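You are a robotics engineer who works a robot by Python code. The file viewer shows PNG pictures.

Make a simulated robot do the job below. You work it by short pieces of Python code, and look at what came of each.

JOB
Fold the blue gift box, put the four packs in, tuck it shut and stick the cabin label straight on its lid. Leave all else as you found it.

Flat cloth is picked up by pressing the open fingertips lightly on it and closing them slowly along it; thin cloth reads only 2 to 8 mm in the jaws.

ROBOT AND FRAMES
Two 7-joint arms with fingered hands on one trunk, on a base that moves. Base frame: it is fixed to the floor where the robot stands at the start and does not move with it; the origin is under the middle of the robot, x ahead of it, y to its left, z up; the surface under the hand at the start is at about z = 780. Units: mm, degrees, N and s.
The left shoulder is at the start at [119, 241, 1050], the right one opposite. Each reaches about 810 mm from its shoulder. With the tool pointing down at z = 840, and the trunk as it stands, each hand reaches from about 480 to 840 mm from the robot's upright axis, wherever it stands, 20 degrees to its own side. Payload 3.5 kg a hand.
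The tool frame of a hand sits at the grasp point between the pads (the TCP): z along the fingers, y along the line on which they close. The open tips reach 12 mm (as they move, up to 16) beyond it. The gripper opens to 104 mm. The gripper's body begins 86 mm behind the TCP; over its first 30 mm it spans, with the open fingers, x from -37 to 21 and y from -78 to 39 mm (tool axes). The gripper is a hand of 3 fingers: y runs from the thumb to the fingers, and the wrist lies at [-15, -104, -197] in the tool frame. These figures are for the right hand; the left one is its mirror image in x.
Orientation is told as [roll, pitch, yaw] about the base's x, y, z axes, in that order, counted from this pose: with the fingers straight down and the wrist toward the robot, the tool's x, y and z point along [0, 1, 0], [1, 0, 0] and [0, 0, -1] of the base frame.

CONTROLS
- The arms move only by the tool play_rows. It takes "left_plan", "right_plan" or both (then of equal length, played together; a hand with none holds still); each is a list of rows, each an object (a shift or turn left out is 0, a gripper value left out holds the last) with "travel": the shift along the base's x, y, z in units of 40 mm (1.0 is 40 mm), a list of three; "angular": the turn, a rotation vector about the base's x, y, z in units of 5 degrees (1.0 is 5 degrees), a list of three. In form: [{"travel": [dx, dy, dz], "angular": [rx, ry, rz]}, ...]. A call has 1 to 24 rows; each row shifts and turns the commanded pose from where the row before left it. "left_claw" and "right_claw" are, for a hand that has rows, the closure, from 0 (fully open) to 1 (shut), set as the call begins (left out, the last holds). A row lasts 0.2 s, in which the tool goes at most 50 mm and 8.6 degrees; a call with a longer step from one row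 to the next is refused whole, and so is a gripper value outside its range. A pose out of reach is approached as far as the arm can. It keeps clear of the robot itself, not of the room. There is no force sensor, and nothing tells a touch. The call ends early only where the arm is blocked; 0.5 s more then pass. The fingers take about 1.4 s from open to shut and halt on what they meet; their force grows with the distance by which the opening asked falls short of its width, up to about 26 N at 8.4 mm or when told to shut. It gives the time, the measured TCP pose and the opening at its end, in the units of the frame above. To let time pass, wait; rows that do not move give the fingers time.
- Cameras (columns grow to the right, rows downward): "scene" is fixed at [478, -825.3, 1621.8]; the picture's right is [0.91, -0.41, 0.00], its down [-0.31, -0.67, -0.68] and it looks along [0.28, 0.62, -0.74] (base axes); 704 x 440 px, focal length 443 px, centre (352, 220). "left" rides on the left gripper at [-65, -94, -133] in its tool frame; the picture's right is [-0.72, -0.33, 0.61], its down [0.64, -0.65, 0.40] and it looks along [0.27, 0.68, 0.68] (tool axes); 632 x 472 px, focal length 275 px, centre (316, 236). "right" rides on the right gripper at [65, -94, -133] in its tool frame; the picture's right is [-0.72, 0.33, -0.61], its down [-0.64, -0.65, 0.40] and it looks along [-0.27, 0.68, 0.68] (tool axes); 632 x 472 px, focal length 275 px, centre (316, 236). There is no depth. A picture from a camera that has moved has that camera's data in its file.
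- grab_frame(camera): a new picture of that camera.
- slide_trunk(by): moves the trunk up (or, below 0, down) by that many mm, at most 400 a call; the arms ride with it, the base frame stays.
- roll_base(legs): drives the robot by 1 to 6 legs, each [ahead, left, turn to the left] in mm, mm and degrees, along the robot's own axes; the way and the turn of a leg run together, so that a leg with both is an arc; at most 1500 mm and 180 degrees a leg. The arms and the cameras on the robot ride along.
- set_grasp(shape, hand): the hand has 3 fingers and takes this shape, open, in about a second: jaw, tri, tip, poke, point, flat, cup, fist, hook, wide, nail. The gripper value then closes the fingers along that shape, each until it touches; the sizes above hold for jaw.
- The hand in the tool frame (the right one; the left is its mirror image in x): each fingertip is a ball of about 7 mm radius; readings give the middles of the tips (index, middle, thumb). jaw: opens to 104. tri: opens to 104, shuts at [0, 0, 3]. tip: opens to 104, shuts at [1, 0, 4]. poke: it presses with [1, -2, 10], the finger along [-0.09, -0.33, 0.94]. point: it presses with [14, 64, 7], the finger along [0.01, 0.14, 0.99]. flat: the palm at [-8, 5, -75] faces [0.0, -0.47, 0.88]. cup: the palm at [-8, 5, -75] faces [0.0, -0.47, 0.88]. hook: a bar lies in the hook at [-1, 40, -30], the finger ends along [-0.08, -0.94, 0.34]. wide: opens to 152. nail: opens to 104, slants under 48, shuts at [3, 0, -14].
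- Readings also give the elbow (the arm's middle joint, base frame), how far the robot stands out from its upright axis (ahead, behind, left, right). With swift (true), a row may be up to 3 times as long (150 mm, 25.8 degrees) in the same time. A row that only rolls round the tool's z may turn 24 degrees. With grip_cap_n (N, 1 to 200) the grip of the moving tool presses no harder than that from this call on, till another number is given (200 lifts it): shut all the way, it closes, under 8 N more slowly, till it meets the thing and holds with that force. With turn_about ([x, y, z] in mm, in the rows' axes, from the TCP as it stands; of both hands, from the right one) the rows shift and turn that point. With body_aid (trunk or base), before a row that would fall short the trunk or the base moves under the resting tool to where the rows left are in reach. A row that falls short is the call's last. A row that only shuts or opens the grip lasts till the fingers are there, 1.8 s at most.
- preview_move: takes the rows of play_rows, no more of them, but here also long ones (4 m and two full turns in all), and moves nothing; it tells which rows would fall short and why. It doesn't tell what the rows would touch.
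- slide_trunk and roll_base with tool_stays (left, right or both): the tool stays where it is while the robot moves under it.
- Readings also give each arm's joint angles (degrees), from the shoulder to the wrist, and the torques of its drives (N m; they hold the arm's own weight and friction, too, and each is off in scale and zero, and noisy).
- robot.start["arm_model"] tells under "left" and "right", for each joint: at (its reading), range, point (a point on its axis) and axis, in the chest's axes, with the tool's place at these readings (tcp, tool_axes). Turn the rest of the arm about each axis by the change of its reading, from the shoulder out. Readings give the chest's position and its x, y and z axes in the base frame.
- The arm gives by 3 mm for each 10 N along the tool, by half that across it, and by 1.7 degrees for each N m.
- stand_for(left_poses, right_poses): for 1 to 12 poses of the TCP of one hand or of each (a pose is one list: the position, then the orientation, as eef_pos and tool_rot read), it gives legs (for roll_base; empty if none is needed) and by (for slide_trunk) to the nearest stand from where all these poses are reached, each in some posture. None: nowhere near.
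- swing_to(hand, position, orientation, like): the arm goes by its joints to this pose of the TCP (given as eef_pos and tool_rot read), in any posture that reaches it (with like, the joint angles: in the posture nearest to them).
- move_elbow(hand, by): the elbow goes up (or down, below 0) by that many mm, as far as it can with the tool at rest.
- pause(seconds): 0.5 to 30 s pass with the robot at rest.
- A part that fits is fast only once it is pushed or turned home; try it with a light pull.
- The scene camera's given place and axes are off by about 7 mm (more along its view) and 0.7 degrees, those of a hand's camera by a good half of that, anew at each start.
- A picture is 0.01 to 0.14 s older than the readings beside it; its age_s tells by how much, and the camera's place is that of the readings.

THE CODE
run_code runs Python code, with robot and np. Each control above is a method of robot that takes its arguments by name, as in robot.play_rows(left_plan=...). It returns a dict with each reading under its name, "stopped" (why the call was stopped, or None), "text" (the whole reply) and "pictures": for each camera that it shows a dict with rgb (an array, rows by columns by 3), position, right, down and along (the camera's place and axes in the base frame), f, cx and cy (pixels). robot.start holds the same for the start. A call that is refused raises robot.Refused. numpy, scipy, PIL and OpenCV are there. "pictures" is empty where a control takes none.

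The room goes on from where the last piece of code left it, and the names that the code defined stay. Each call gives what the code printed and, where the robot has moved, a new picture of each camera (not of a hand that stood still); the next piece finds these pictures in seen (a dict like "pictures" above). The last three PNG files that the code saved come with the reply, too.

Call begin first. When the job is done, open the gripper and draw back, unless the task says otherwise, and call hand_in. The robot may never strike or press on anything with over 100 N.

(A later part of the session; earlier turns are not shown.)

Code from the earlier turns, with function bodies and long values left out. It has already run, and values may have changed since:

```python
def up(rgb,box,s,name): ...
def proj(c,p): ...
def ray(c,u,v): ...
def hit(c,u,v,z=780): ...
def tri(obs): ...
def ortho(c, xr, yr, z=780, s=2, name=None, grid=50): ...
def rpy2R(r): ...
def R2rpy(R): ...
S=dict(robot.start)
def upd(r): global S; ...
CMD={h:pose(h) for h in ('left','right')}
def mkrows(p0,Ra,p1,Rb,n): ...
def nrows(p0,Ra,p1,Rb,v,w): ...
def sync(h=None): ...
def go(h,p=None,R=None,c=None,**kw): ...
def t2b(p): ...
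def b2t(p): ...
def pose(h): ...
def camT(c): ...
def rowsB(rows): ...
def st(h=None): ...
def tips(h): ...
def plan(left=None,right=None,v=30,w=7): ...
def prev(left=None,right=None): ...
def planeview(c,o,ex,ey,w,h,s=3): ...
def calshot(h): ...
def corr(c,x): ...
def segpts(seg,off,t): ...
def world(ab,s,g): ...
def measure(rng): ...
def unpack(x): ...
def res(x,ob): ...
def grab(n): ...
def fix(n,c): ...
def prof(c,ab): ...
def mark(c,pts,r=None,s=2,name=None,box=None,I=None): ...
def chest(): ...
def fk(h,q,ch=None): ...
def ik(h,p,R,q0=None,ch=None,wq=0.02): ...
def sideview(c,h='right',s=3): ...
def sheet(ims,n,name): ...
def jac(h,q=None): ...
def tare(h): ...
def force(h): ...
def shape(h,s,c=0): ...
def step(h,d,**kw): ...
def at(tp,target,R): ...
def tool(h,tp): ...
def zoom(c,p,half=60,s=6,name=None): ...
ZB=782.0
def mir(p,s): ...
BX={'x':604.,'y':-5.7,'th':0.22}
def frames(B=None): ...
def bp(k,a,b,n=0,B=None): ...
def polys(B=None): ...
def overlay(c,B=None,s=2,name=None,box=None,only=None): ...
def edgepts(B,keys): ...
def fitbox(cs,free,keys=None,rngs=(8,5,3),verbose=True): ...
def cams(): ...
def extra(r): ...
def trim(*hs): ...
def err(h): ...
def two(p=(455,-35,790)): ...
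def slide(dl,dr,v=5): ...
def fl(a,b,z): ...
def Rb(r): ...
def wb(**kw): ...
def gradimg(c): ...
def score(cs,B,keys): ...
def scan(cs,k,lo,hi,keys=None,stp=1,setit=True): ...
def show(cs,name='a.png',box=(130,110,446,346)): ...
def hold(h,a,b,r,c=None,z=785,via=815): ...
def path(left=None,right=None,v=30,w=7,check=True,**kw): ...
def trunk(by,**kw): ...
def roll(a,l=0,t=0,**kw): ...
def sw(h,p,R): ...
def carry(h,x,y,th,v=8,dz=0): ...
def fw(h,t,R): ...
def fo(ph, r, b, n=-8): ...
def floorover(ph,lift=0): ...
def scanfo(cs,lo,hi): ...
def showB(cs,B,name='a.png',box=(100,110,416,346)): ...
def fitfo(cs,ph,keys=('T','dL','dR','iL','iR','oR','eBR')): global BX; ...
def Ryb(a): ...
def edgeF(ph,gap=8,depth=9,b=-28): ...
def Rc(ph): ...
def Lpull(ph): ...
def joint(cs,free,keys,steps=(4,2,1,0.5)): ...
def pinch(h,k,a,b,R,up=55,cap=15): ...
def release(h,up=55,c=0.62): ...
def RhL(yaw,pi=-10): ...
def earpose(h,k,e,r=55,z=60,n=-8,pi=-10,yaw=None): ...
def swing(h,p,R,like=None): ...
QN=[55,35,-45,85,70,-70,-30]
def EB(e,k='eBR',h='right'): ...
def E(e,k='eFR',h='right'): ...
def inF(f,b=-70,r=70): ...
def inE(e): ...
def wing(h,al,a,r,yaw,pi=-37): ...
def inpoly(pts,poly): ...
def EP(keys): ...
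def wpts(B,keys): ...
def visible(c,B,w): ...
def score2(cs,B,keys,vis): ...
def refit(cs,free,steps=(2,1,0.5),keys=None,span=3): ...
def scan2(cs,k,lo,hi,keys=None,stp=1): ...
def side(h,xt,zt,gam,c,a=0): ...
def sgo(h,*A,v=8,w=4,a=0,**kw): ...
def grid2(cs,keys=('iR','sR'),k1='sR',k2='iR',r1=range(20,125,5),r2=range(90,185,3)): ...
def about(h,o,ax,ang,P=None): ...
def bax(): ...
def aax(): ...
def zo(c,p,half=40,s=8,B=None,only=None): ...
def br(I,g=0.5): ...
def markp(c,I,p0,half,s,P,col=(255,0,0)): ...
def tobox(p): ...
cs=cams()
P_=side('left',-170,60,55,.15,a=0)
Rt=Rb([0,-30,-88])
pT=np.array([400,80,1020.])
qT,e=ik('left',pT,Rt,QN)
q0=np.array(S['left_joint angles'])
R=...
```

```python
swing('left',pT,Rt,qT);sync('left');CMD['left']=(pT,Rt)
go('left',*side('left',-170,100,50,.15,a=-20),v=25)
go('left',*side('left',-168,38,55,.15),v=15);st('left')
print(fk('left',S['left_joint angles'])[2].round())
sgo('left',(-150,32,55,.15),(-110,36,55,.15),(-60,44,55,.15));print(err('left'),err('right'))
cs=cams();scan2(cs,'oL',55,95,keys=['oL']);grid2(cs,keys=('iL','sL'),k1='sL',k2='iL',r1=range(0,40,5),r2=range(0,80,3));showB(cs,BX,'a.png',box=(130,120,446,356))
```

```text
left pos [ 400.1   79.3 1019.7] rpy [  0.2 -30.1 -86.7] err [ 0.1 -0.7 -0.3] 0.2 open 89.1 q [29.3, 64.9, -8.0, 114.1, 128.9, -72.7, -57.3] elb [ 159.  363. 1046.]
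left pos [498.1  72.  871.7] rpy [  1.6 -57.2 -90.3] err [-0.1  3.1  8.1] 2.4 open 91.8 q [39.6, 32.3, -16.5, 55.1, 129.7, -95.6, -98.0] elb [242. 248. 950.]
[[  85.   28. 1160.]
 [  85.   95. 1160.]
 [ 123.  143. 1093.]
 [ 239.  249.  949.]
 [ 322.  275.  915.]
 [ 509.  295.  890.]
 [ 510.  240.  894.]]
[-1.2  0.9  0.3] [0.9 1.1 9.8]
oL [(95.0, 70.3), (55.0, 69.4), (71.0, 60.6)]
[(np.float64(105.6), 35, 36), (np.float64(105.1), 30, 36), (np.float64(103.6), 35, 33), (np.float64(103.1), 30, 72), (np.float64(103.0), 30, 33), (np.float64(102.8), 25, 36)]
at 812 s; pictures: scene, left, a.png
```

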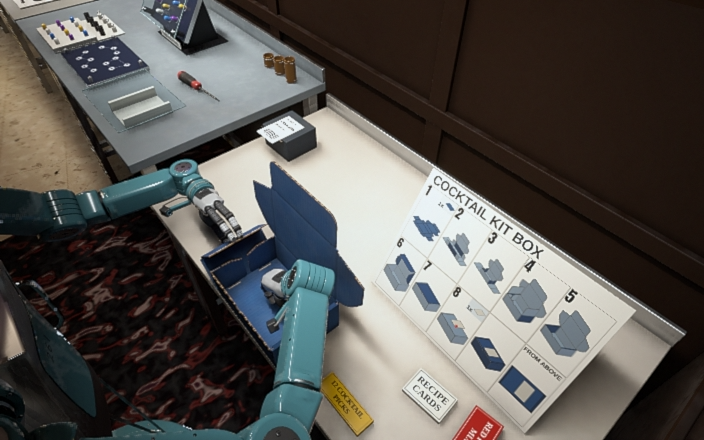

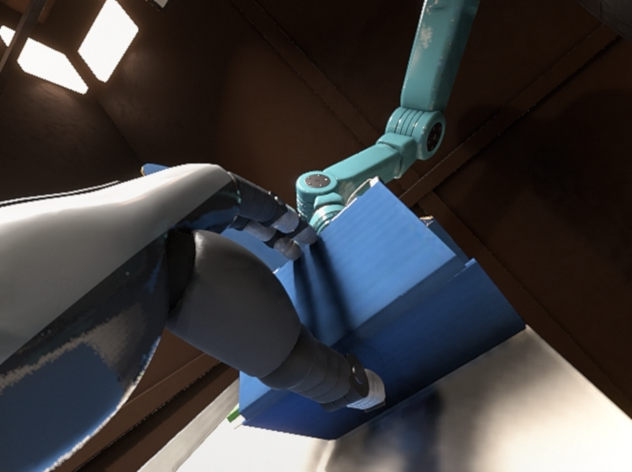

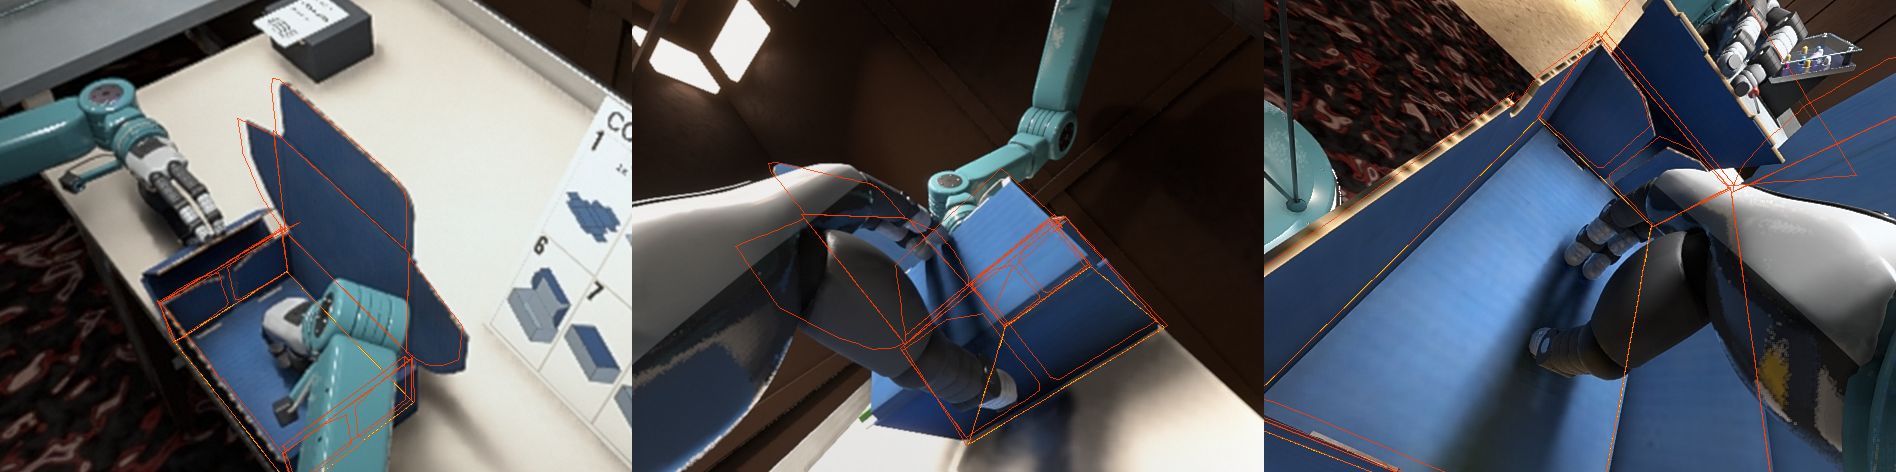

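```python
BX.update(oL=68,sL=20,iL=22)
refit(cs,['x','y','th','B','lid','F','oL','sL','iL'],steps=(2,1,0.5))
sgo('left',(-30,48,55,.15),(-12,52,55,.15));print(err('left'),err('right'))
cs=cams();BX.update(oL=87,sL=25,iL=25);refit(cs,['x','y','th','B','lid','F','oL','sL','iL'],steps=(3,2,1,0.5));showB(cs,BX,'a.png',box=(130,120,446,356))
```

```text
{'x': 509.5, 'y': -198.0, 'th': -0.2, 'B': 88.5, 'lid': 0.0, 'F': 87.0, 'oL': 58.0, 'sL': 20.0, 'iL': 22.0}
[ 1.   1.9 -0.1] [0.2 2.  8.5]
{'x': 509.0, 'y': -200.0, 'th': -0.2, 'B': 88.5, 'lid': 0.0, 'F': 87.5, 'oL': 81.0, 'sL': 31.0, 'iL': 18.0}
at 814 s; pictures: scene, left, a.png
```

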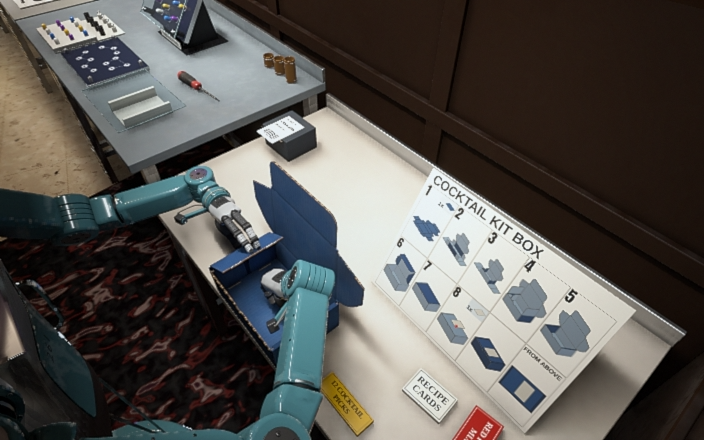

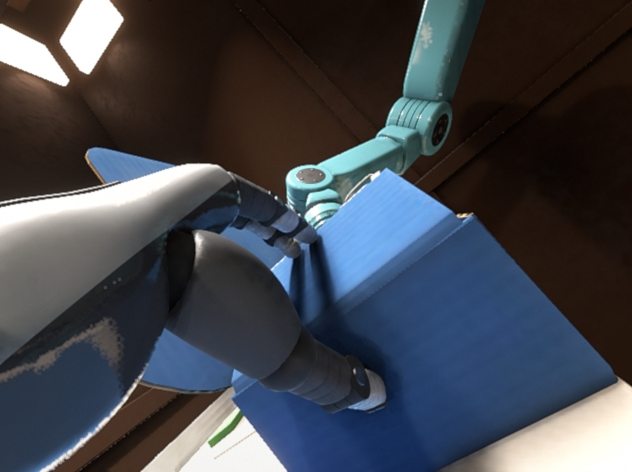

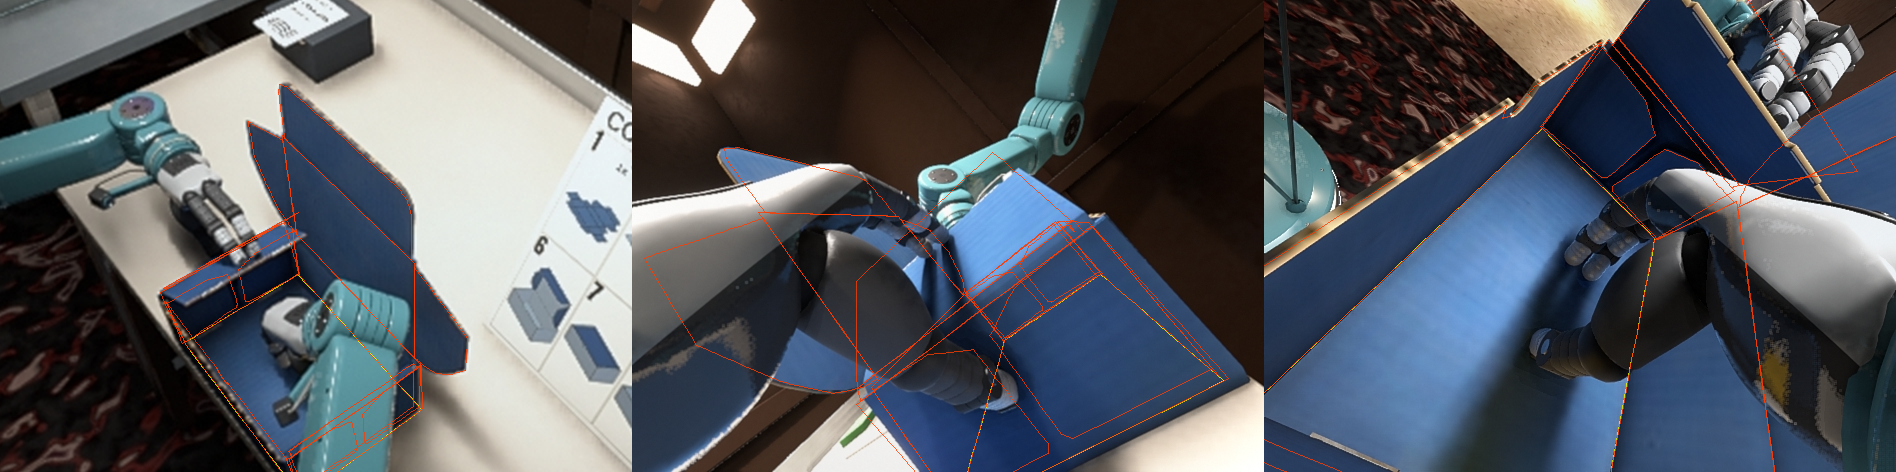

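```python
BX.update(y=-198.5,x=508.5)
for A_ in [(-12,52,48,.22),(-12,52,42,.28),(-12,52,36,.33),(-12,52,30,.37),(-12,52,22,.42),(-12,52,15,.46),(-11,50,8,.51)]:
    sgo('left',A_); e=err('left'); print(A_,e,err('right'))
    if np.linalg.norm(e)>6: break
cs=cams();BX['oL']=88;grid2([cs[0],cs[2]],keys=('iL','sL'),k1='sL',k2='iL',r1=range(30,100,5),r2=range(90,180,3));showB(cs,BX,'a.png',box=(130,120,446,356))
```

```text
(-12, 52, 48, 0.22) [ 0.1  1.8 -0.2] [1.1 2.7 8.9]
(-12, 52, 42, 0.28) [-0.4  0.3  0.8] [1.1 2.6 8.6]
(-12, 52, 36, 0.33) [0.1 0.5 0.2] [1.2 2.6 8.6]
(-12, 52, 30, 0.37) [-0.1  1.   0.1] [0.4 2.  8.3]
(-12, 52, 22, 0.42) [0.2 1.1 1.3] [0.5 0.3 8.2]
(-12, 52, 15, 0.46) [0.1 1.9 0.4] [1.  1.4 8.9]
(-11, 50, 8, 0.51) [ 1.1  1.  -0.2] [1.1 1.6 8.4]
[(np.float64(108.5), 45, 138), (np.float64(107.5), 45, 135), (np.float64(107.4), 50, 135), (np.float64(106.2), 50, 138), (np.float64(106.1), 45, 141), (np.float64(104.8), 40, 138)]
at 821 s; pictures: scene, left, a.png
```

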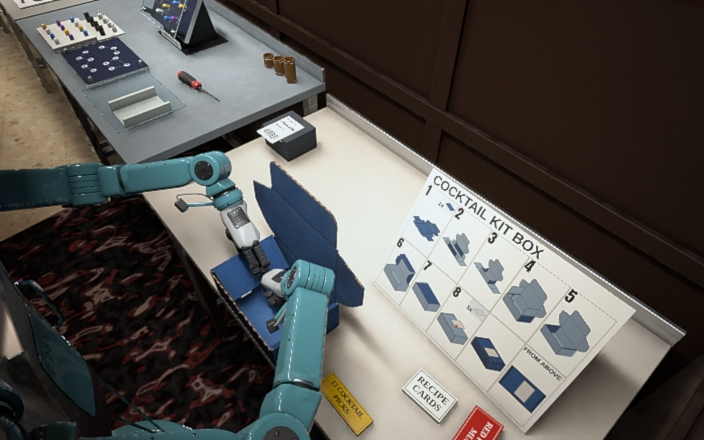

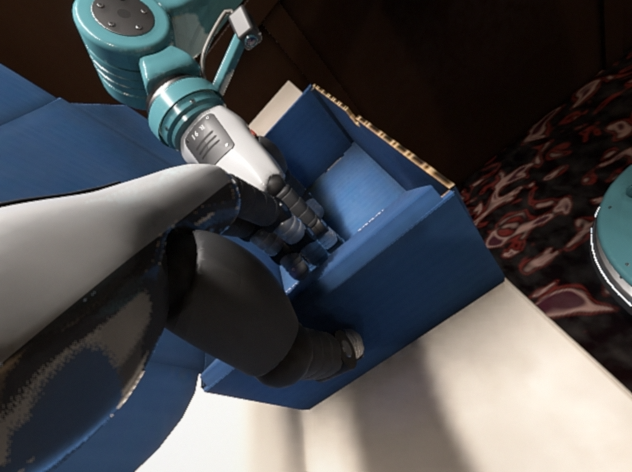

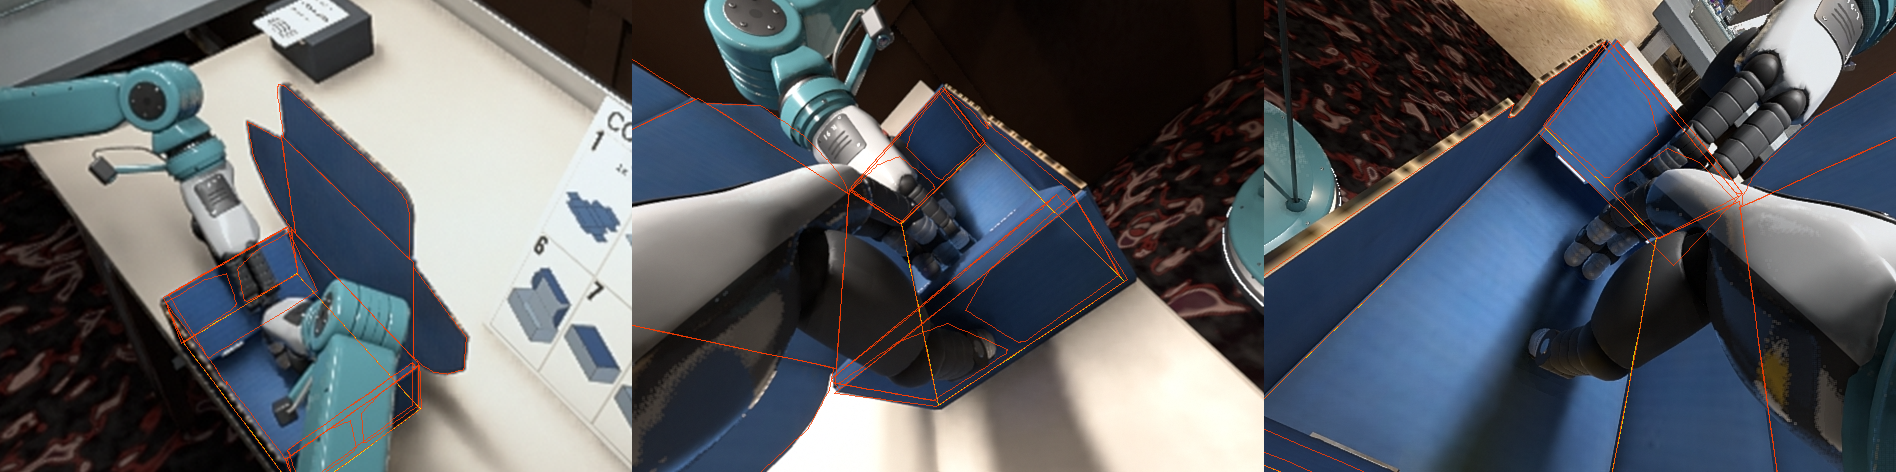

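```python
for A_ in [(-11,46,2,.57),(-10,42,0,.64),(-11,34,0,.70),(-13,24,0,.74)]:
    sgo('left',A_); e=err('left'); print(A_,e,err('right'),tobox(tips('left')).tolist())
    if np.linalg.norm(e)>6: raise RuntimeError('jam')
step('right',[0,0,110],v=12)
cs=cams();BX.update(oL=90,sL=60,iL=110);refit(cs,['x','y','th','oL'],steps=(1,0.5))
go('left',fl(-2,115,ZB+19),Rb([0,0,-90]),v=5)
go('left',c=1,grip_cap_n=8);go('left');print(err('left'),tobox(tips('left')).tolist(),S['left_opening'])
cs=cams();BX.update(oL=90,sL=60,iL=120);refit(cs,['x','y','th'],steps=(1,0.5));showB(cs,BX,'a.png',box=(130,120,446,356))
```

```text
(-11, 46, 2, 0.57) [0.1 1.4 0.7] [1.  1.6 8.9] [[-5.4, 73.4, 47.6], [12.2, 73.2, 46.4], [0.5, 130.2, 45.8]]
(-10, 42, 0, 0.64) [0.  1.9 1. ] [0.3 2.4 9.9] [[-5.9, 83.6, 42.7], [10.6, 81.8, 42.3], [-0.4, 126.9, 43.2]]
(-11, 34, 0, 0.7) [-0.9  1.2  1. ] [1.3 1.4 8.5] [[-7.3, 89.2, 34.8], [10.0, 88.9, 34.1], [-1.4, 127.8, 34.8]]
(-13, 24, 0, 0.74) [-0.6  0.6  0. ] [1.3 0.9 8.7] [[-6.6, 94.1, 23.6], [10.3, 93.1, 23.0], [-0.1, 127.9, 24.7]]
{'x': 507.0, 'y': -197.5, 'th': -0.6, 'oL': 89.0}
[-0.4 -0.3 -1.7] [[-7.5, 101.4, 15.0], [8.1, 100.3, 14.9], [-2.3, 128.6, 15.0]] 18.8
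{'x': 506.5, 'y': -196.0, 'th': 0.2}
at 831 s; pictures: scene, right, left, a.png
```

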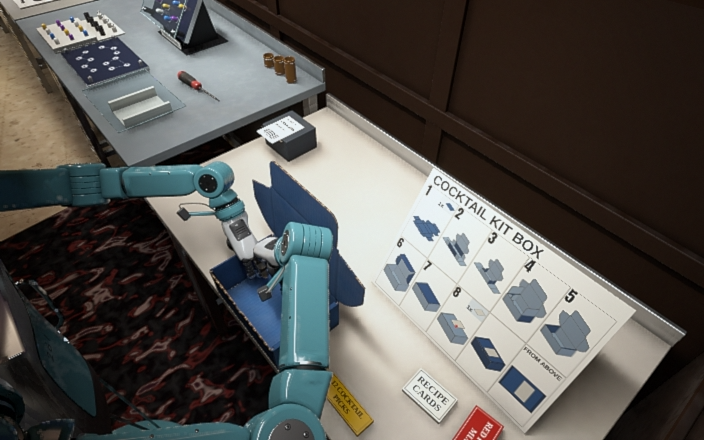

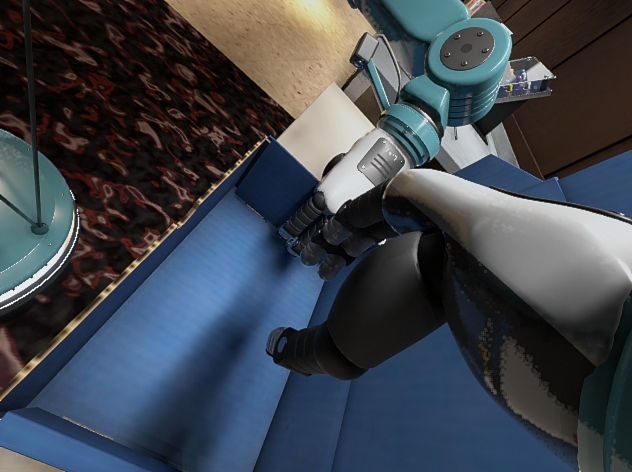

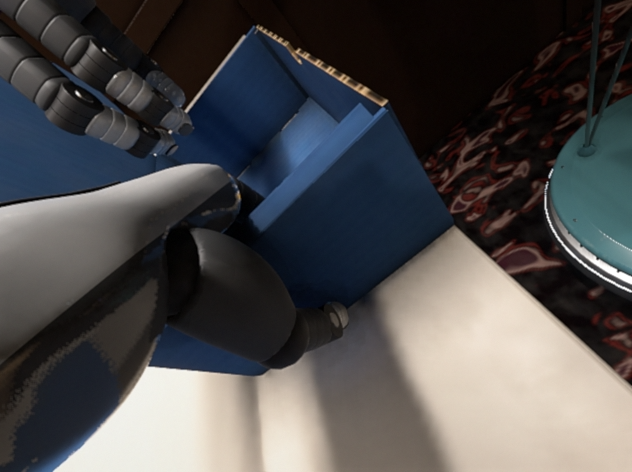

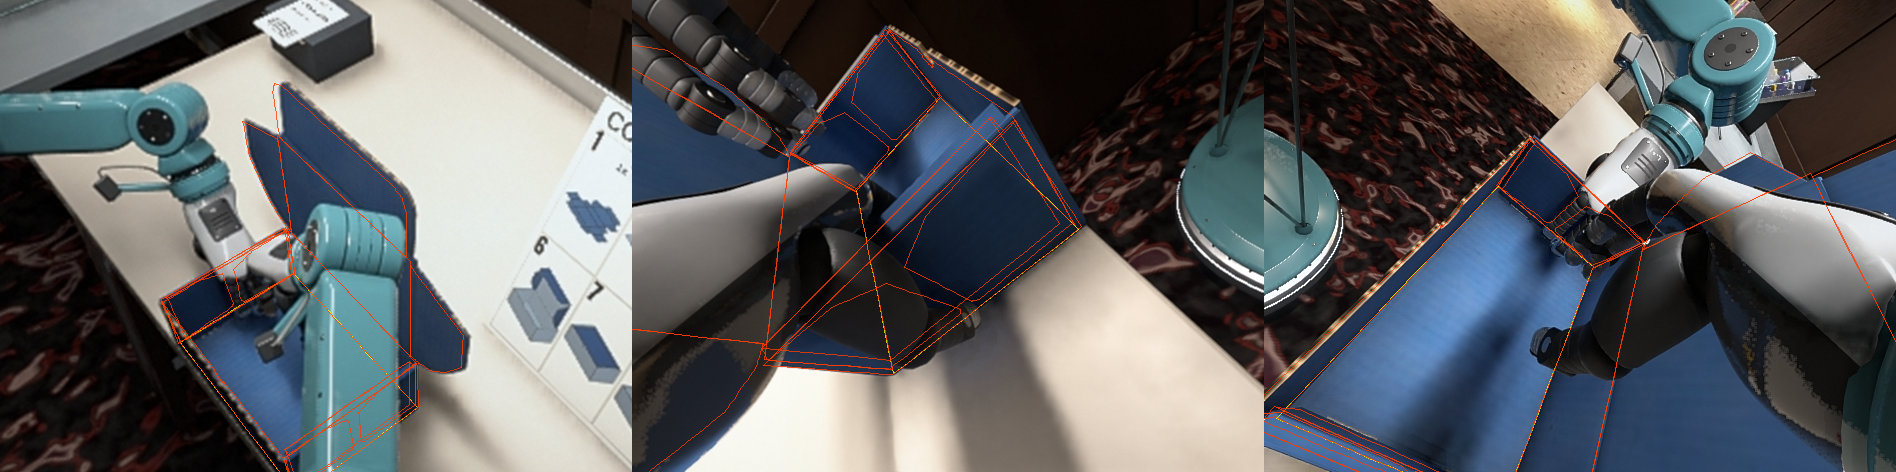

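```python
go('left',c=1,grip_cap_n=14);go('left');print(err('left'),tobox(tips('left')).tolist(),S['left_opening'])
RPl=Rb([0,-8,92])
go('right',fl(-40,20,ZB+125),RPl,c=1)
cs=cams();refit(cs,['x','y','th'],steps=(1,0.5))
go('right',*at([0,0,10],fl(-48,113,ZB+108),RPl),v=15);print(tobox(tips('right')),tobox(tips('left')))
cs=cams();showB(cs,BX,'a.png',box=(130,120,446,356))
p0=fl(-40,112,ZB+2);br(zoom(cs[2],p0,45,8)).save('b.png')
```

```text
[-0.4 -0.2 -1.7] [[-6.7, 102.5, 14.9], [10.4, 101.9, 15.2], [0.2, 122.6, 16.3]] 13.4
{'x': 504.5, 'y': -201.0, 'th': 0.2}
[[-54.9 111.7 117.4]
 [-38.4 113.1 117.4]
 [-47.6 106.4 117.3]] [[ -4.1 108.5  15.2]
 [ 12.6 108.2  14.9]
 [  3.  127.   15.7]]
at 836 s; pictures: scene, right, left, a.png, b.png
```

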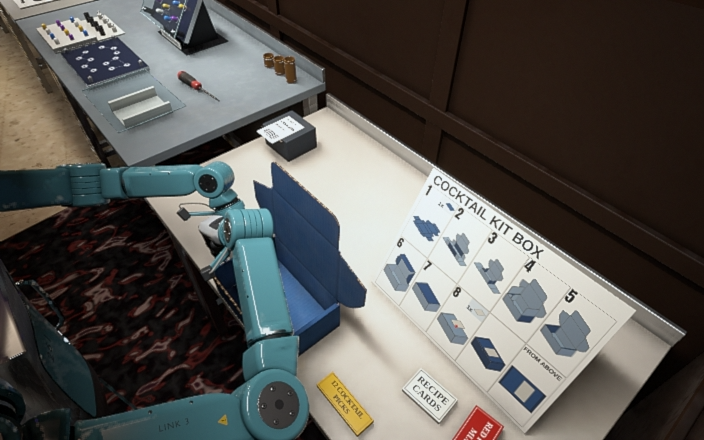

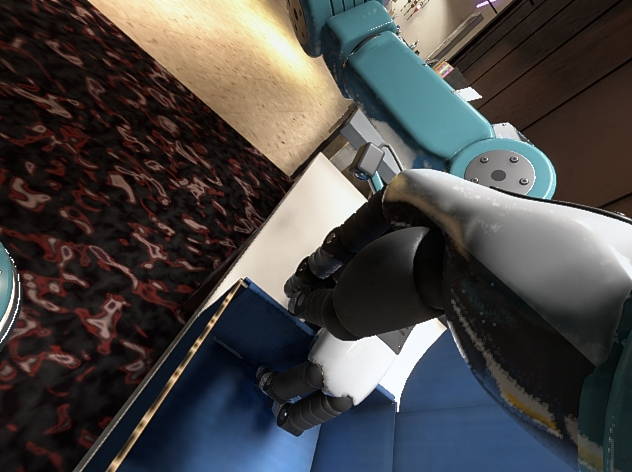

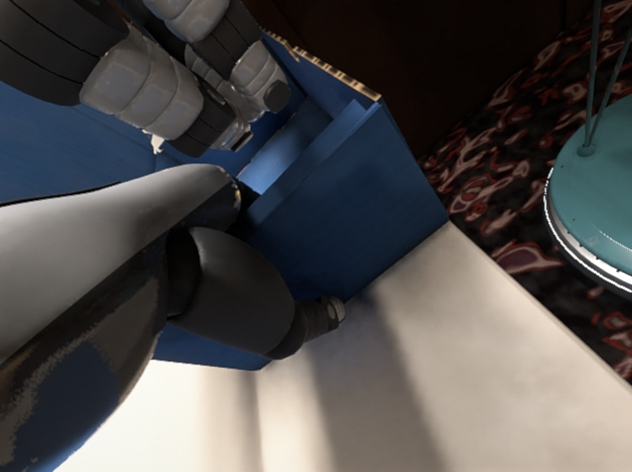

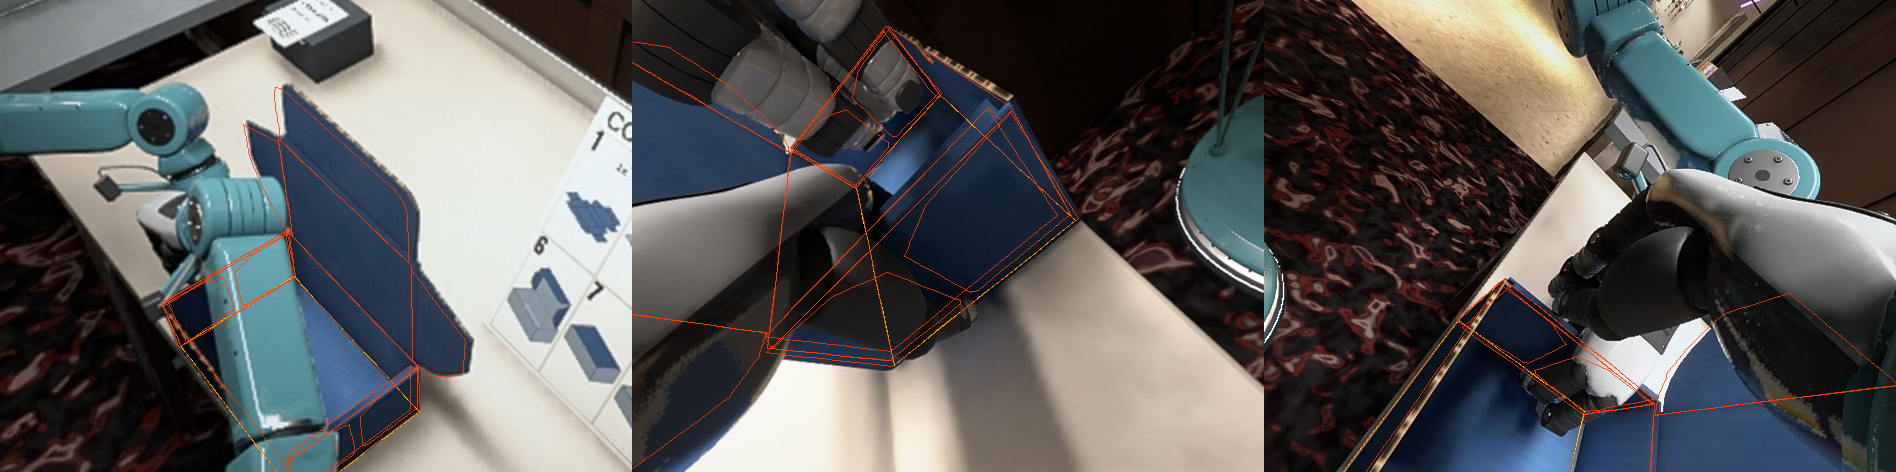

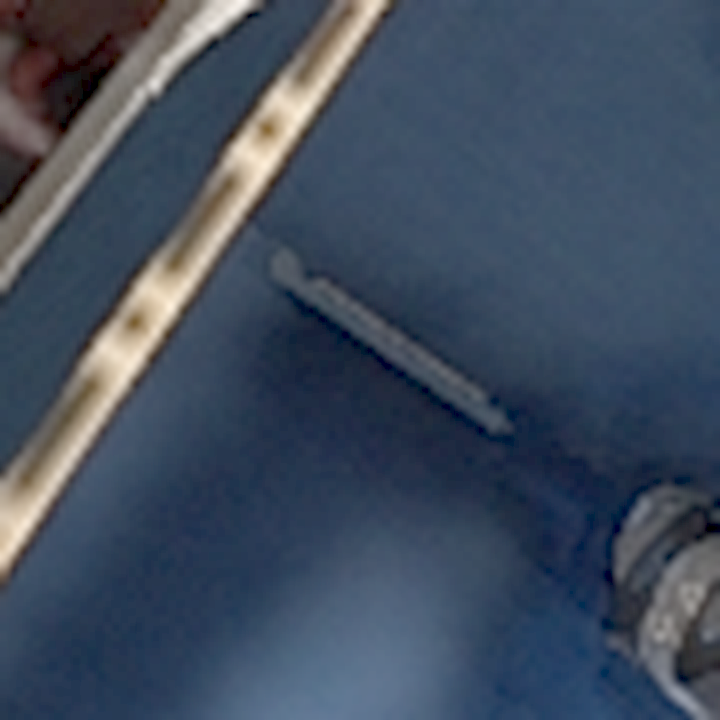

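```python
BX.update(y=-198,x=506)
go('left',c=1,grip_cap_n=4);go('left')
go('right',*at([0,0,10],fl(-48,114.5,ZB+95),RPl),v=8);print(tobox(tips('right')).tolist(),tobox(tips('left')).tolist())
ims=[]
for z in (88,84,80,76,72):
    go('right',*at([0,0,10],fl(-48,114.5,ZB+z),RPl),v=3);print(z,err('right'),err('left'),S['left_opening'],tobox(tips('right')).tolist())
    if z in(88,80,72):ims.append(br(zoom(grab('right'),p0,35,8)))
sheet(ims,3,'a.png')
```

```text
[[-53.0, 116.1, 102.7], [-36.6, 115.8, 103.6], [-46.8, 110.3, 103.7]] [[-5.9, 104.9, 13.5], [11.5, 104.2, 13.4], [0.7, 127.2, 14.7]]
88 [-1.8  1.   0.2] [-0.4 -0.2 -1.9] 10.0 [[-56.5, 116.3, 94.4], [-38.6, 115.7, 95.8], [-48.8, 110.2, 95.9]]
84 [-0.3  1.5  2.9] [ 0.3  0.8 -1. ] 9.8 [[-55.7, 116.5, 93.0], [-37.1, 115.0, 93.1], [-46.9, 109.0, 92.8]]
80 [-0.9  3.1  8.1] [ 0.2  0.8 -0.7] 9.8 [[-56.3, 118.1, 94.2], [-37.6, 116.6, 94.3], [-47.4, 110.6, 94.0]]
76 [-1.4  2.  10.1] [-0.1  1.1 -0.5] 9.3 [[-56.8, 117.0, 92.2], [-38.7, 115.2, 94.0], [-47.9, 109.5, 91.9]]
72 [-0.5  3.1 11.9] [ 0.6 -0.7 -0.3] 9.2 [[-55.0, 118.7, 90.5], [-37.4, 116.8, 92.8], [-46.8, 110.9, 90.4]]
at 843 s; pictures: scene, right, a.png
```

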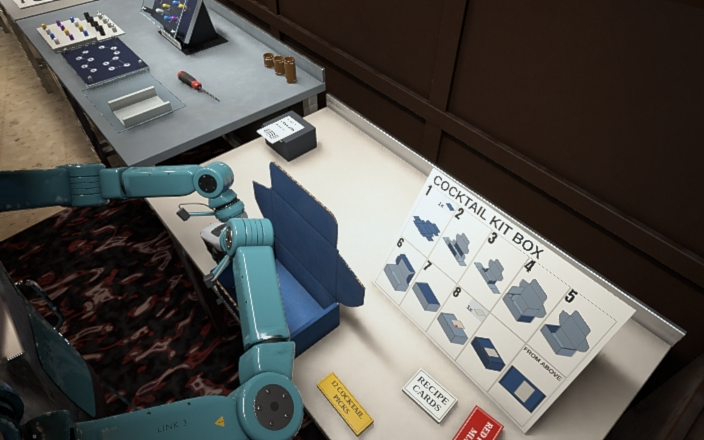

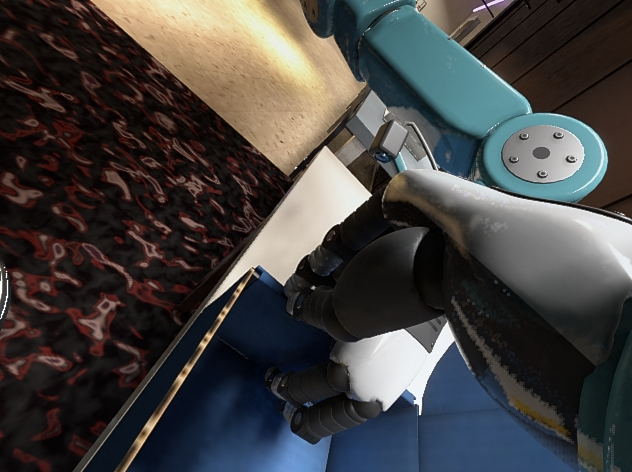

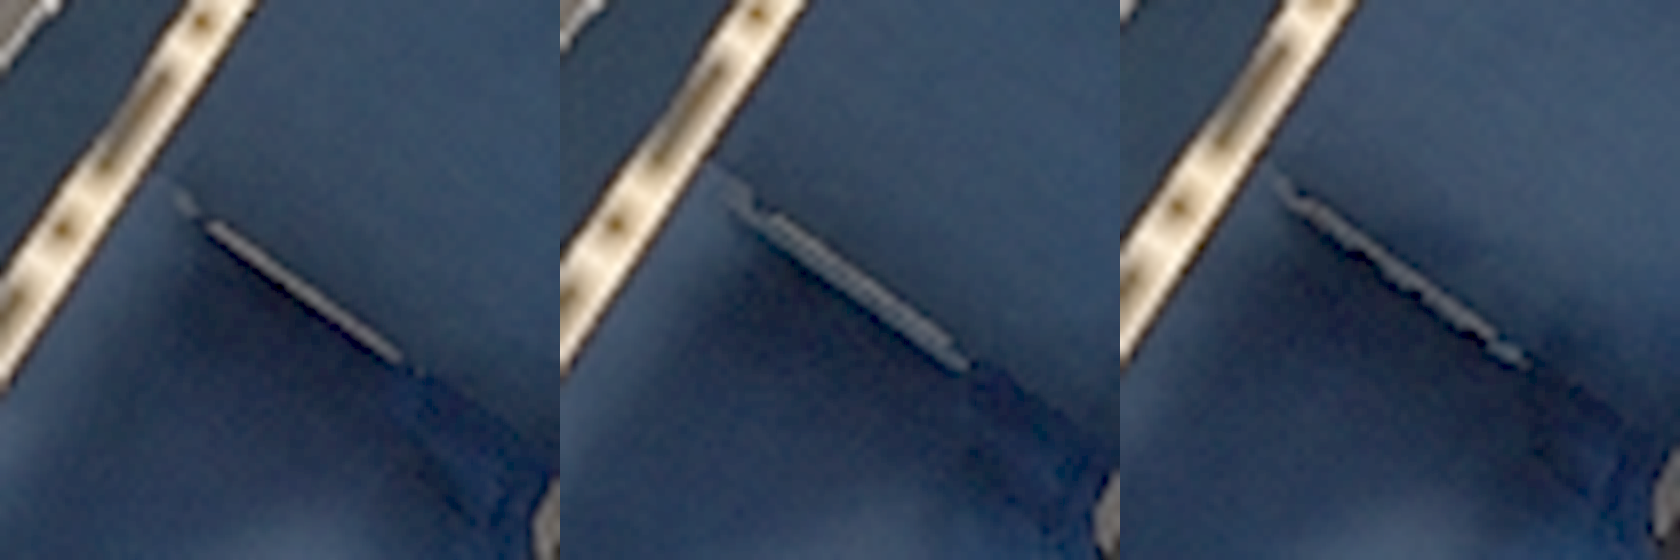

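```python
go('left',c=1,grip_cap_n=200);go('left');print(err('right'),err('left'),tobox(tips('left')).tolist(),S['left_opening'],tobox(tips('right')).tolist())
ims=[br(zoom(grab('right'),p0,50,6))]
go('left',c=0.7);go('left');print(err('right'),err('left'),tobox(tips('left')).tolist(),S['left_opening'],tobox(tips('right')).tolist())
ims.append(br(zoom(grab('right'),p0,50,6)))
step('right',[0,0,12],v=4);step('right',[0,0,15],v=4);upd(robot.pause(seconds=1))
ims.append(br(zoom(grab('right'),p0,50,6)))
sheet(ims,3,'a.png')
```

```text
[-0.9  3.  12. ] [ 0.   0.3 -0.1] [[-5.0, 107.8, 15.7], [11.6, 106.5, 16.8], [0.2, 126.5, 16.9]] 5.8 [[-54.2, 118.4, 90.1], [-37.9, 116.7, 92.9], [-46.6, 111.4, 91.9]]
[-0.9  3.  12. ] [-1.7 -0.7 -1.5] [[-7.2, 92.8, 13.0], [9.6, 91.9, 14.4], [-1.1, 137.8, 14.7]] 31.7 [[-54.2, 118.4, 90.1], [-37.9, 116.7, 92.9], [-46.6, 111.4, 91.9]]
at 850 s; pictures: scene, right, left, a.png
```

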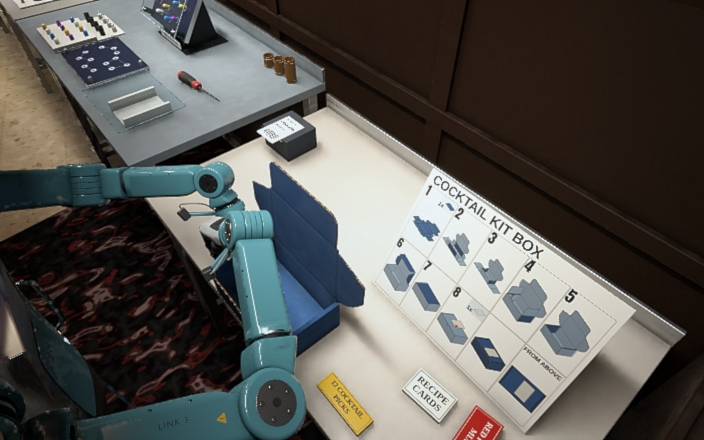

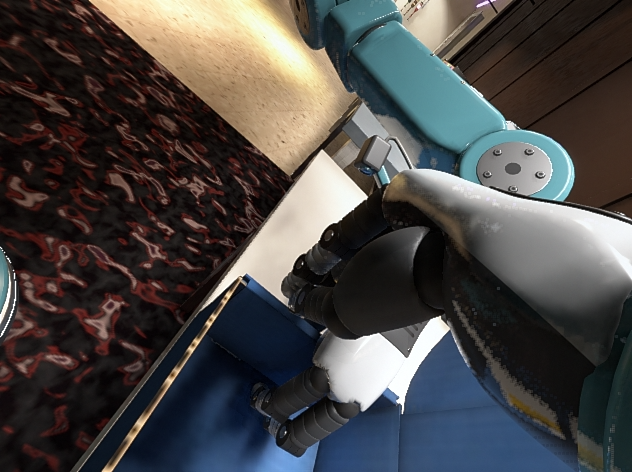

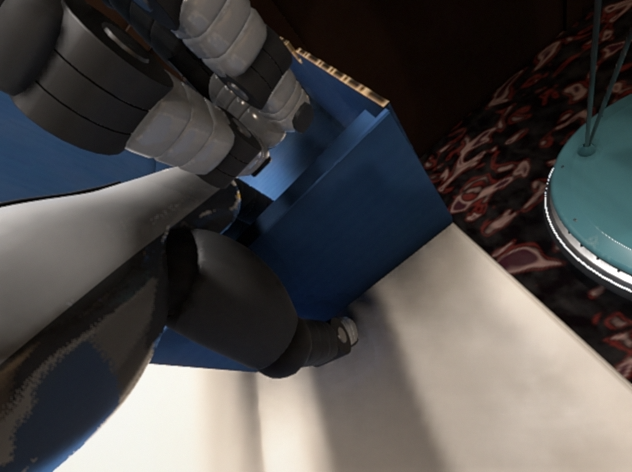

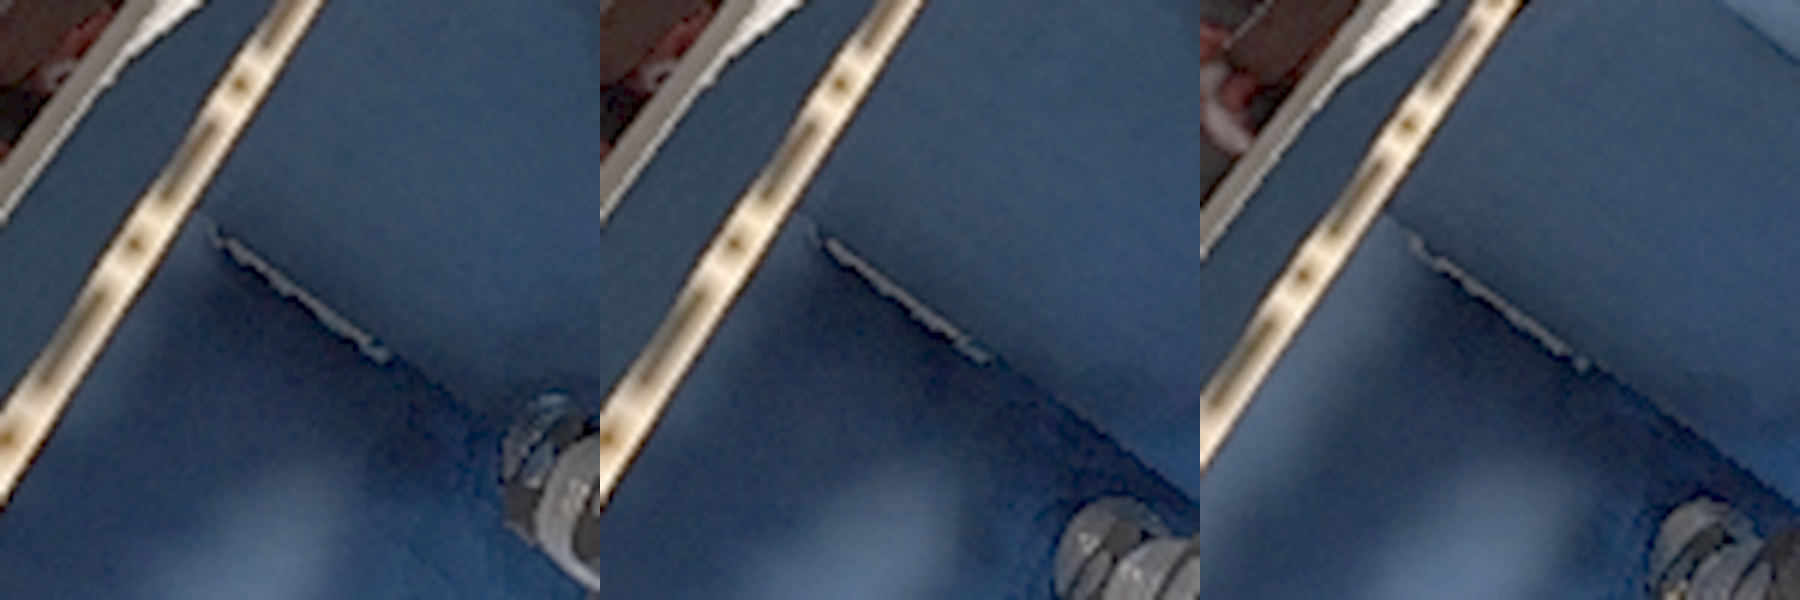

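```python
go('right',fl(-40,-60,ZB+170),Rb([0,-5,85]),v=25)
step('left',[0,0,100],v=12);go('left',fl(-40,170,ZB+160),Rb([0,-5,-80]),v=20)
upd(robot.pause(seconds=1))
cs=cams();BX.update(oL=90,sL=90,iL=90,eFL=90,eBL=90);refit(cs,['x','y','th','B','F','lid','T','dL','dR'],steps=(2,1,0.5));showB(cs,BX,'a.png',box=(130,120,446,356))
sheet([br(zoom(cs[1],fl(0,-112,ZB+30),70,5),0.7),br(zoom(cs[2],fl(0,112,ZB+30),70,5),0.7)],2,'b.png')
```

```text
{'x': 504.0, 'y': -199.0, 'th': 0.4, 'B': 86.5, 'F': 81.0, 'lid': 0.0, 'T': 4.0, 'dL': 0.0, 'dR': 2.0}
at 857 s; pictures: scene, right, left, a.png, b.png
```

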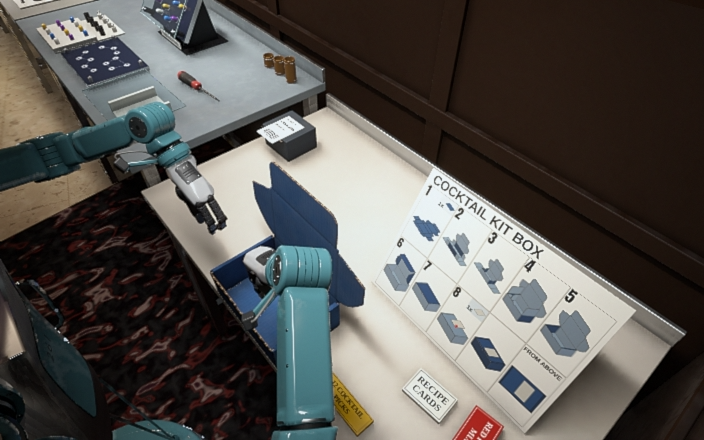

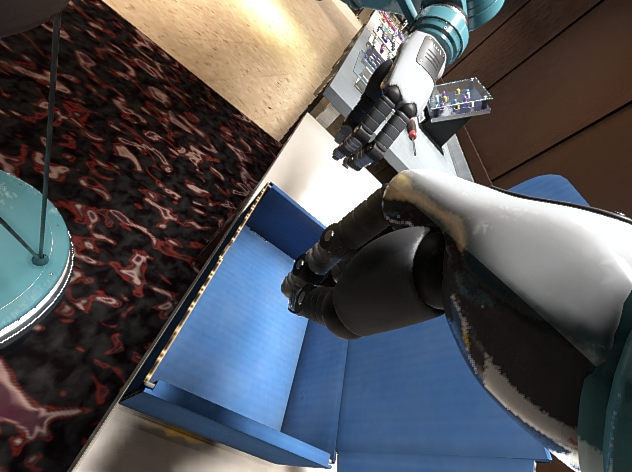

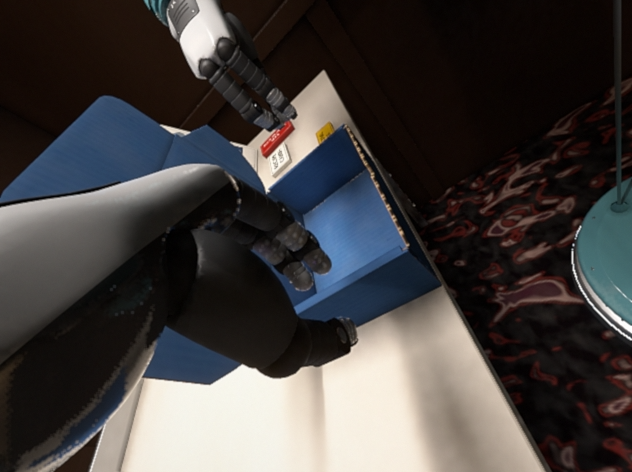

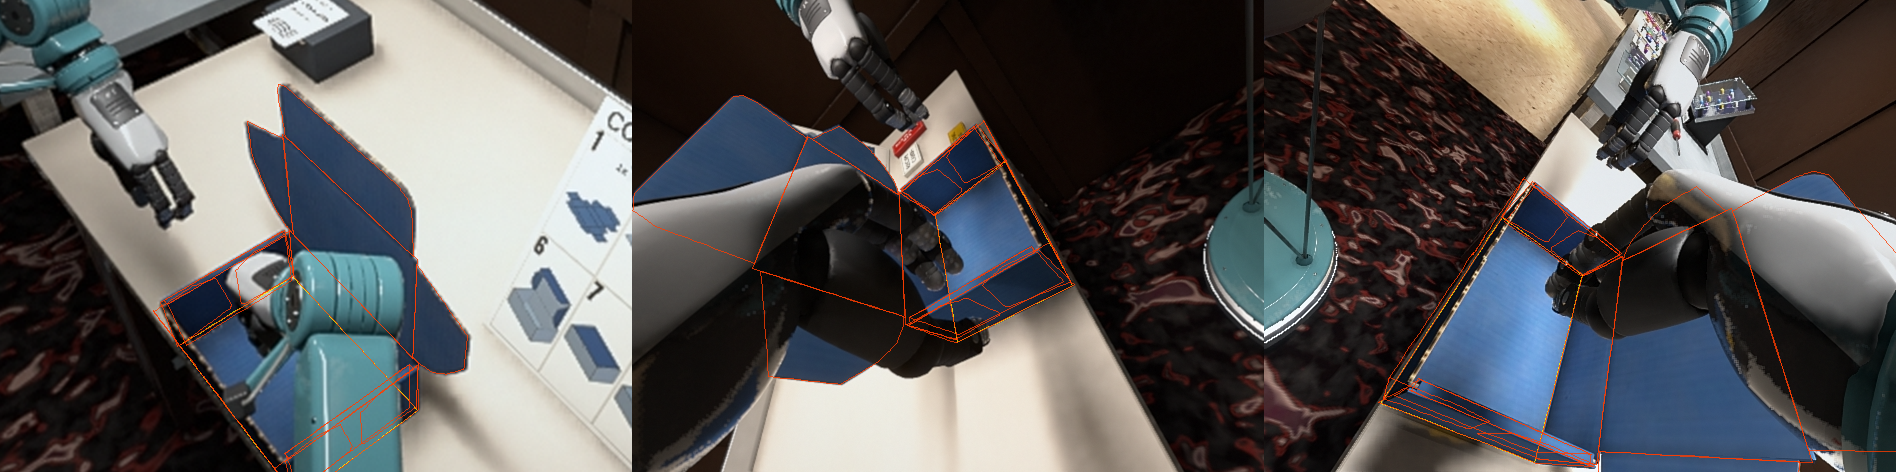

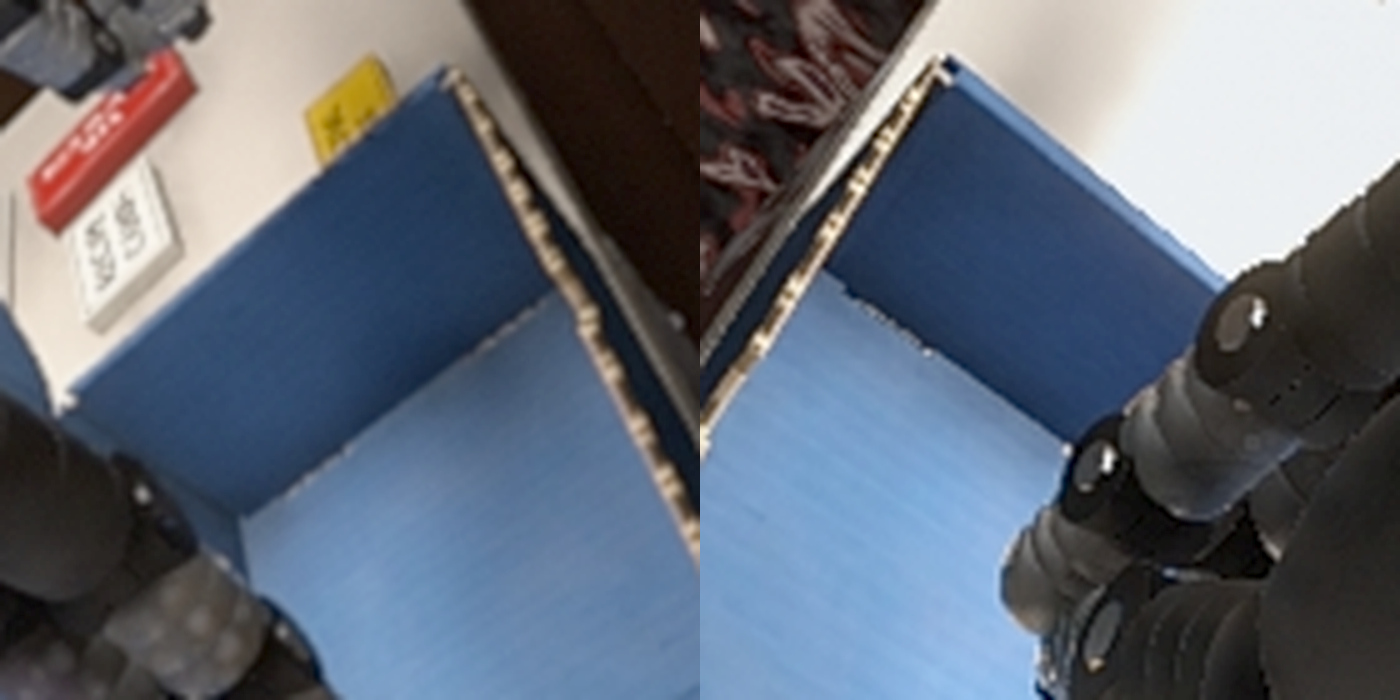

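```python
BX.update(F=89,B=88,lid=-1,T=0,dR=0)
go('right',[470,-420,960],Rb([0,0,45]),c=0.2,v=30)
go('left',[400,-20,980],Rb([0,-10,-60]),v=30)
roll(0,-150)
go('right',[520,-560,930],rpy2R([0,0,30]),v=30);st()
cR=grab('right');cS=grab('scene')
sheet([ortho(cR,(420,720),(-760,-360),z=795,s=2),ortho(cS,(420,720),(-760,-360),z=795,s=2)],2,'a.png')
```

```text
STOPPED: stopped in leg 1: the robot was blocked (the scanner: something stands in an arm's way); the commanded pose is now the measured one
stopped in leg 1: the robot was blocked (the scanner: something stands in an arm's way); the commanded pose is now the measured one base [   8. -269.    0.] 0.0 chest [  65. -269. 1164.]
left pos [ 400.  -144.   979.4] rpy [ -0.3  -9.8 -59.6] err [-0.1 -0.1  0.2] 0.1 open 31.7 q [50.5, 53.9, -34.6, 138.6, 73.4, -71.2, 8.8] elb [ 229.  202. 1033.]
right pos [ 518.3 -559.2  930.1] rpy [ 0.1  0.1 29.9] err [-1.7  0.8  0.1] 0.2 open 83.2 q [61.3, 66.6, -50.0, 112.3, 72.0, -62.8, 10.7] elb [ 206. -778. 1087.]
at 867 s; pictures: scene, right, left, a.png
```

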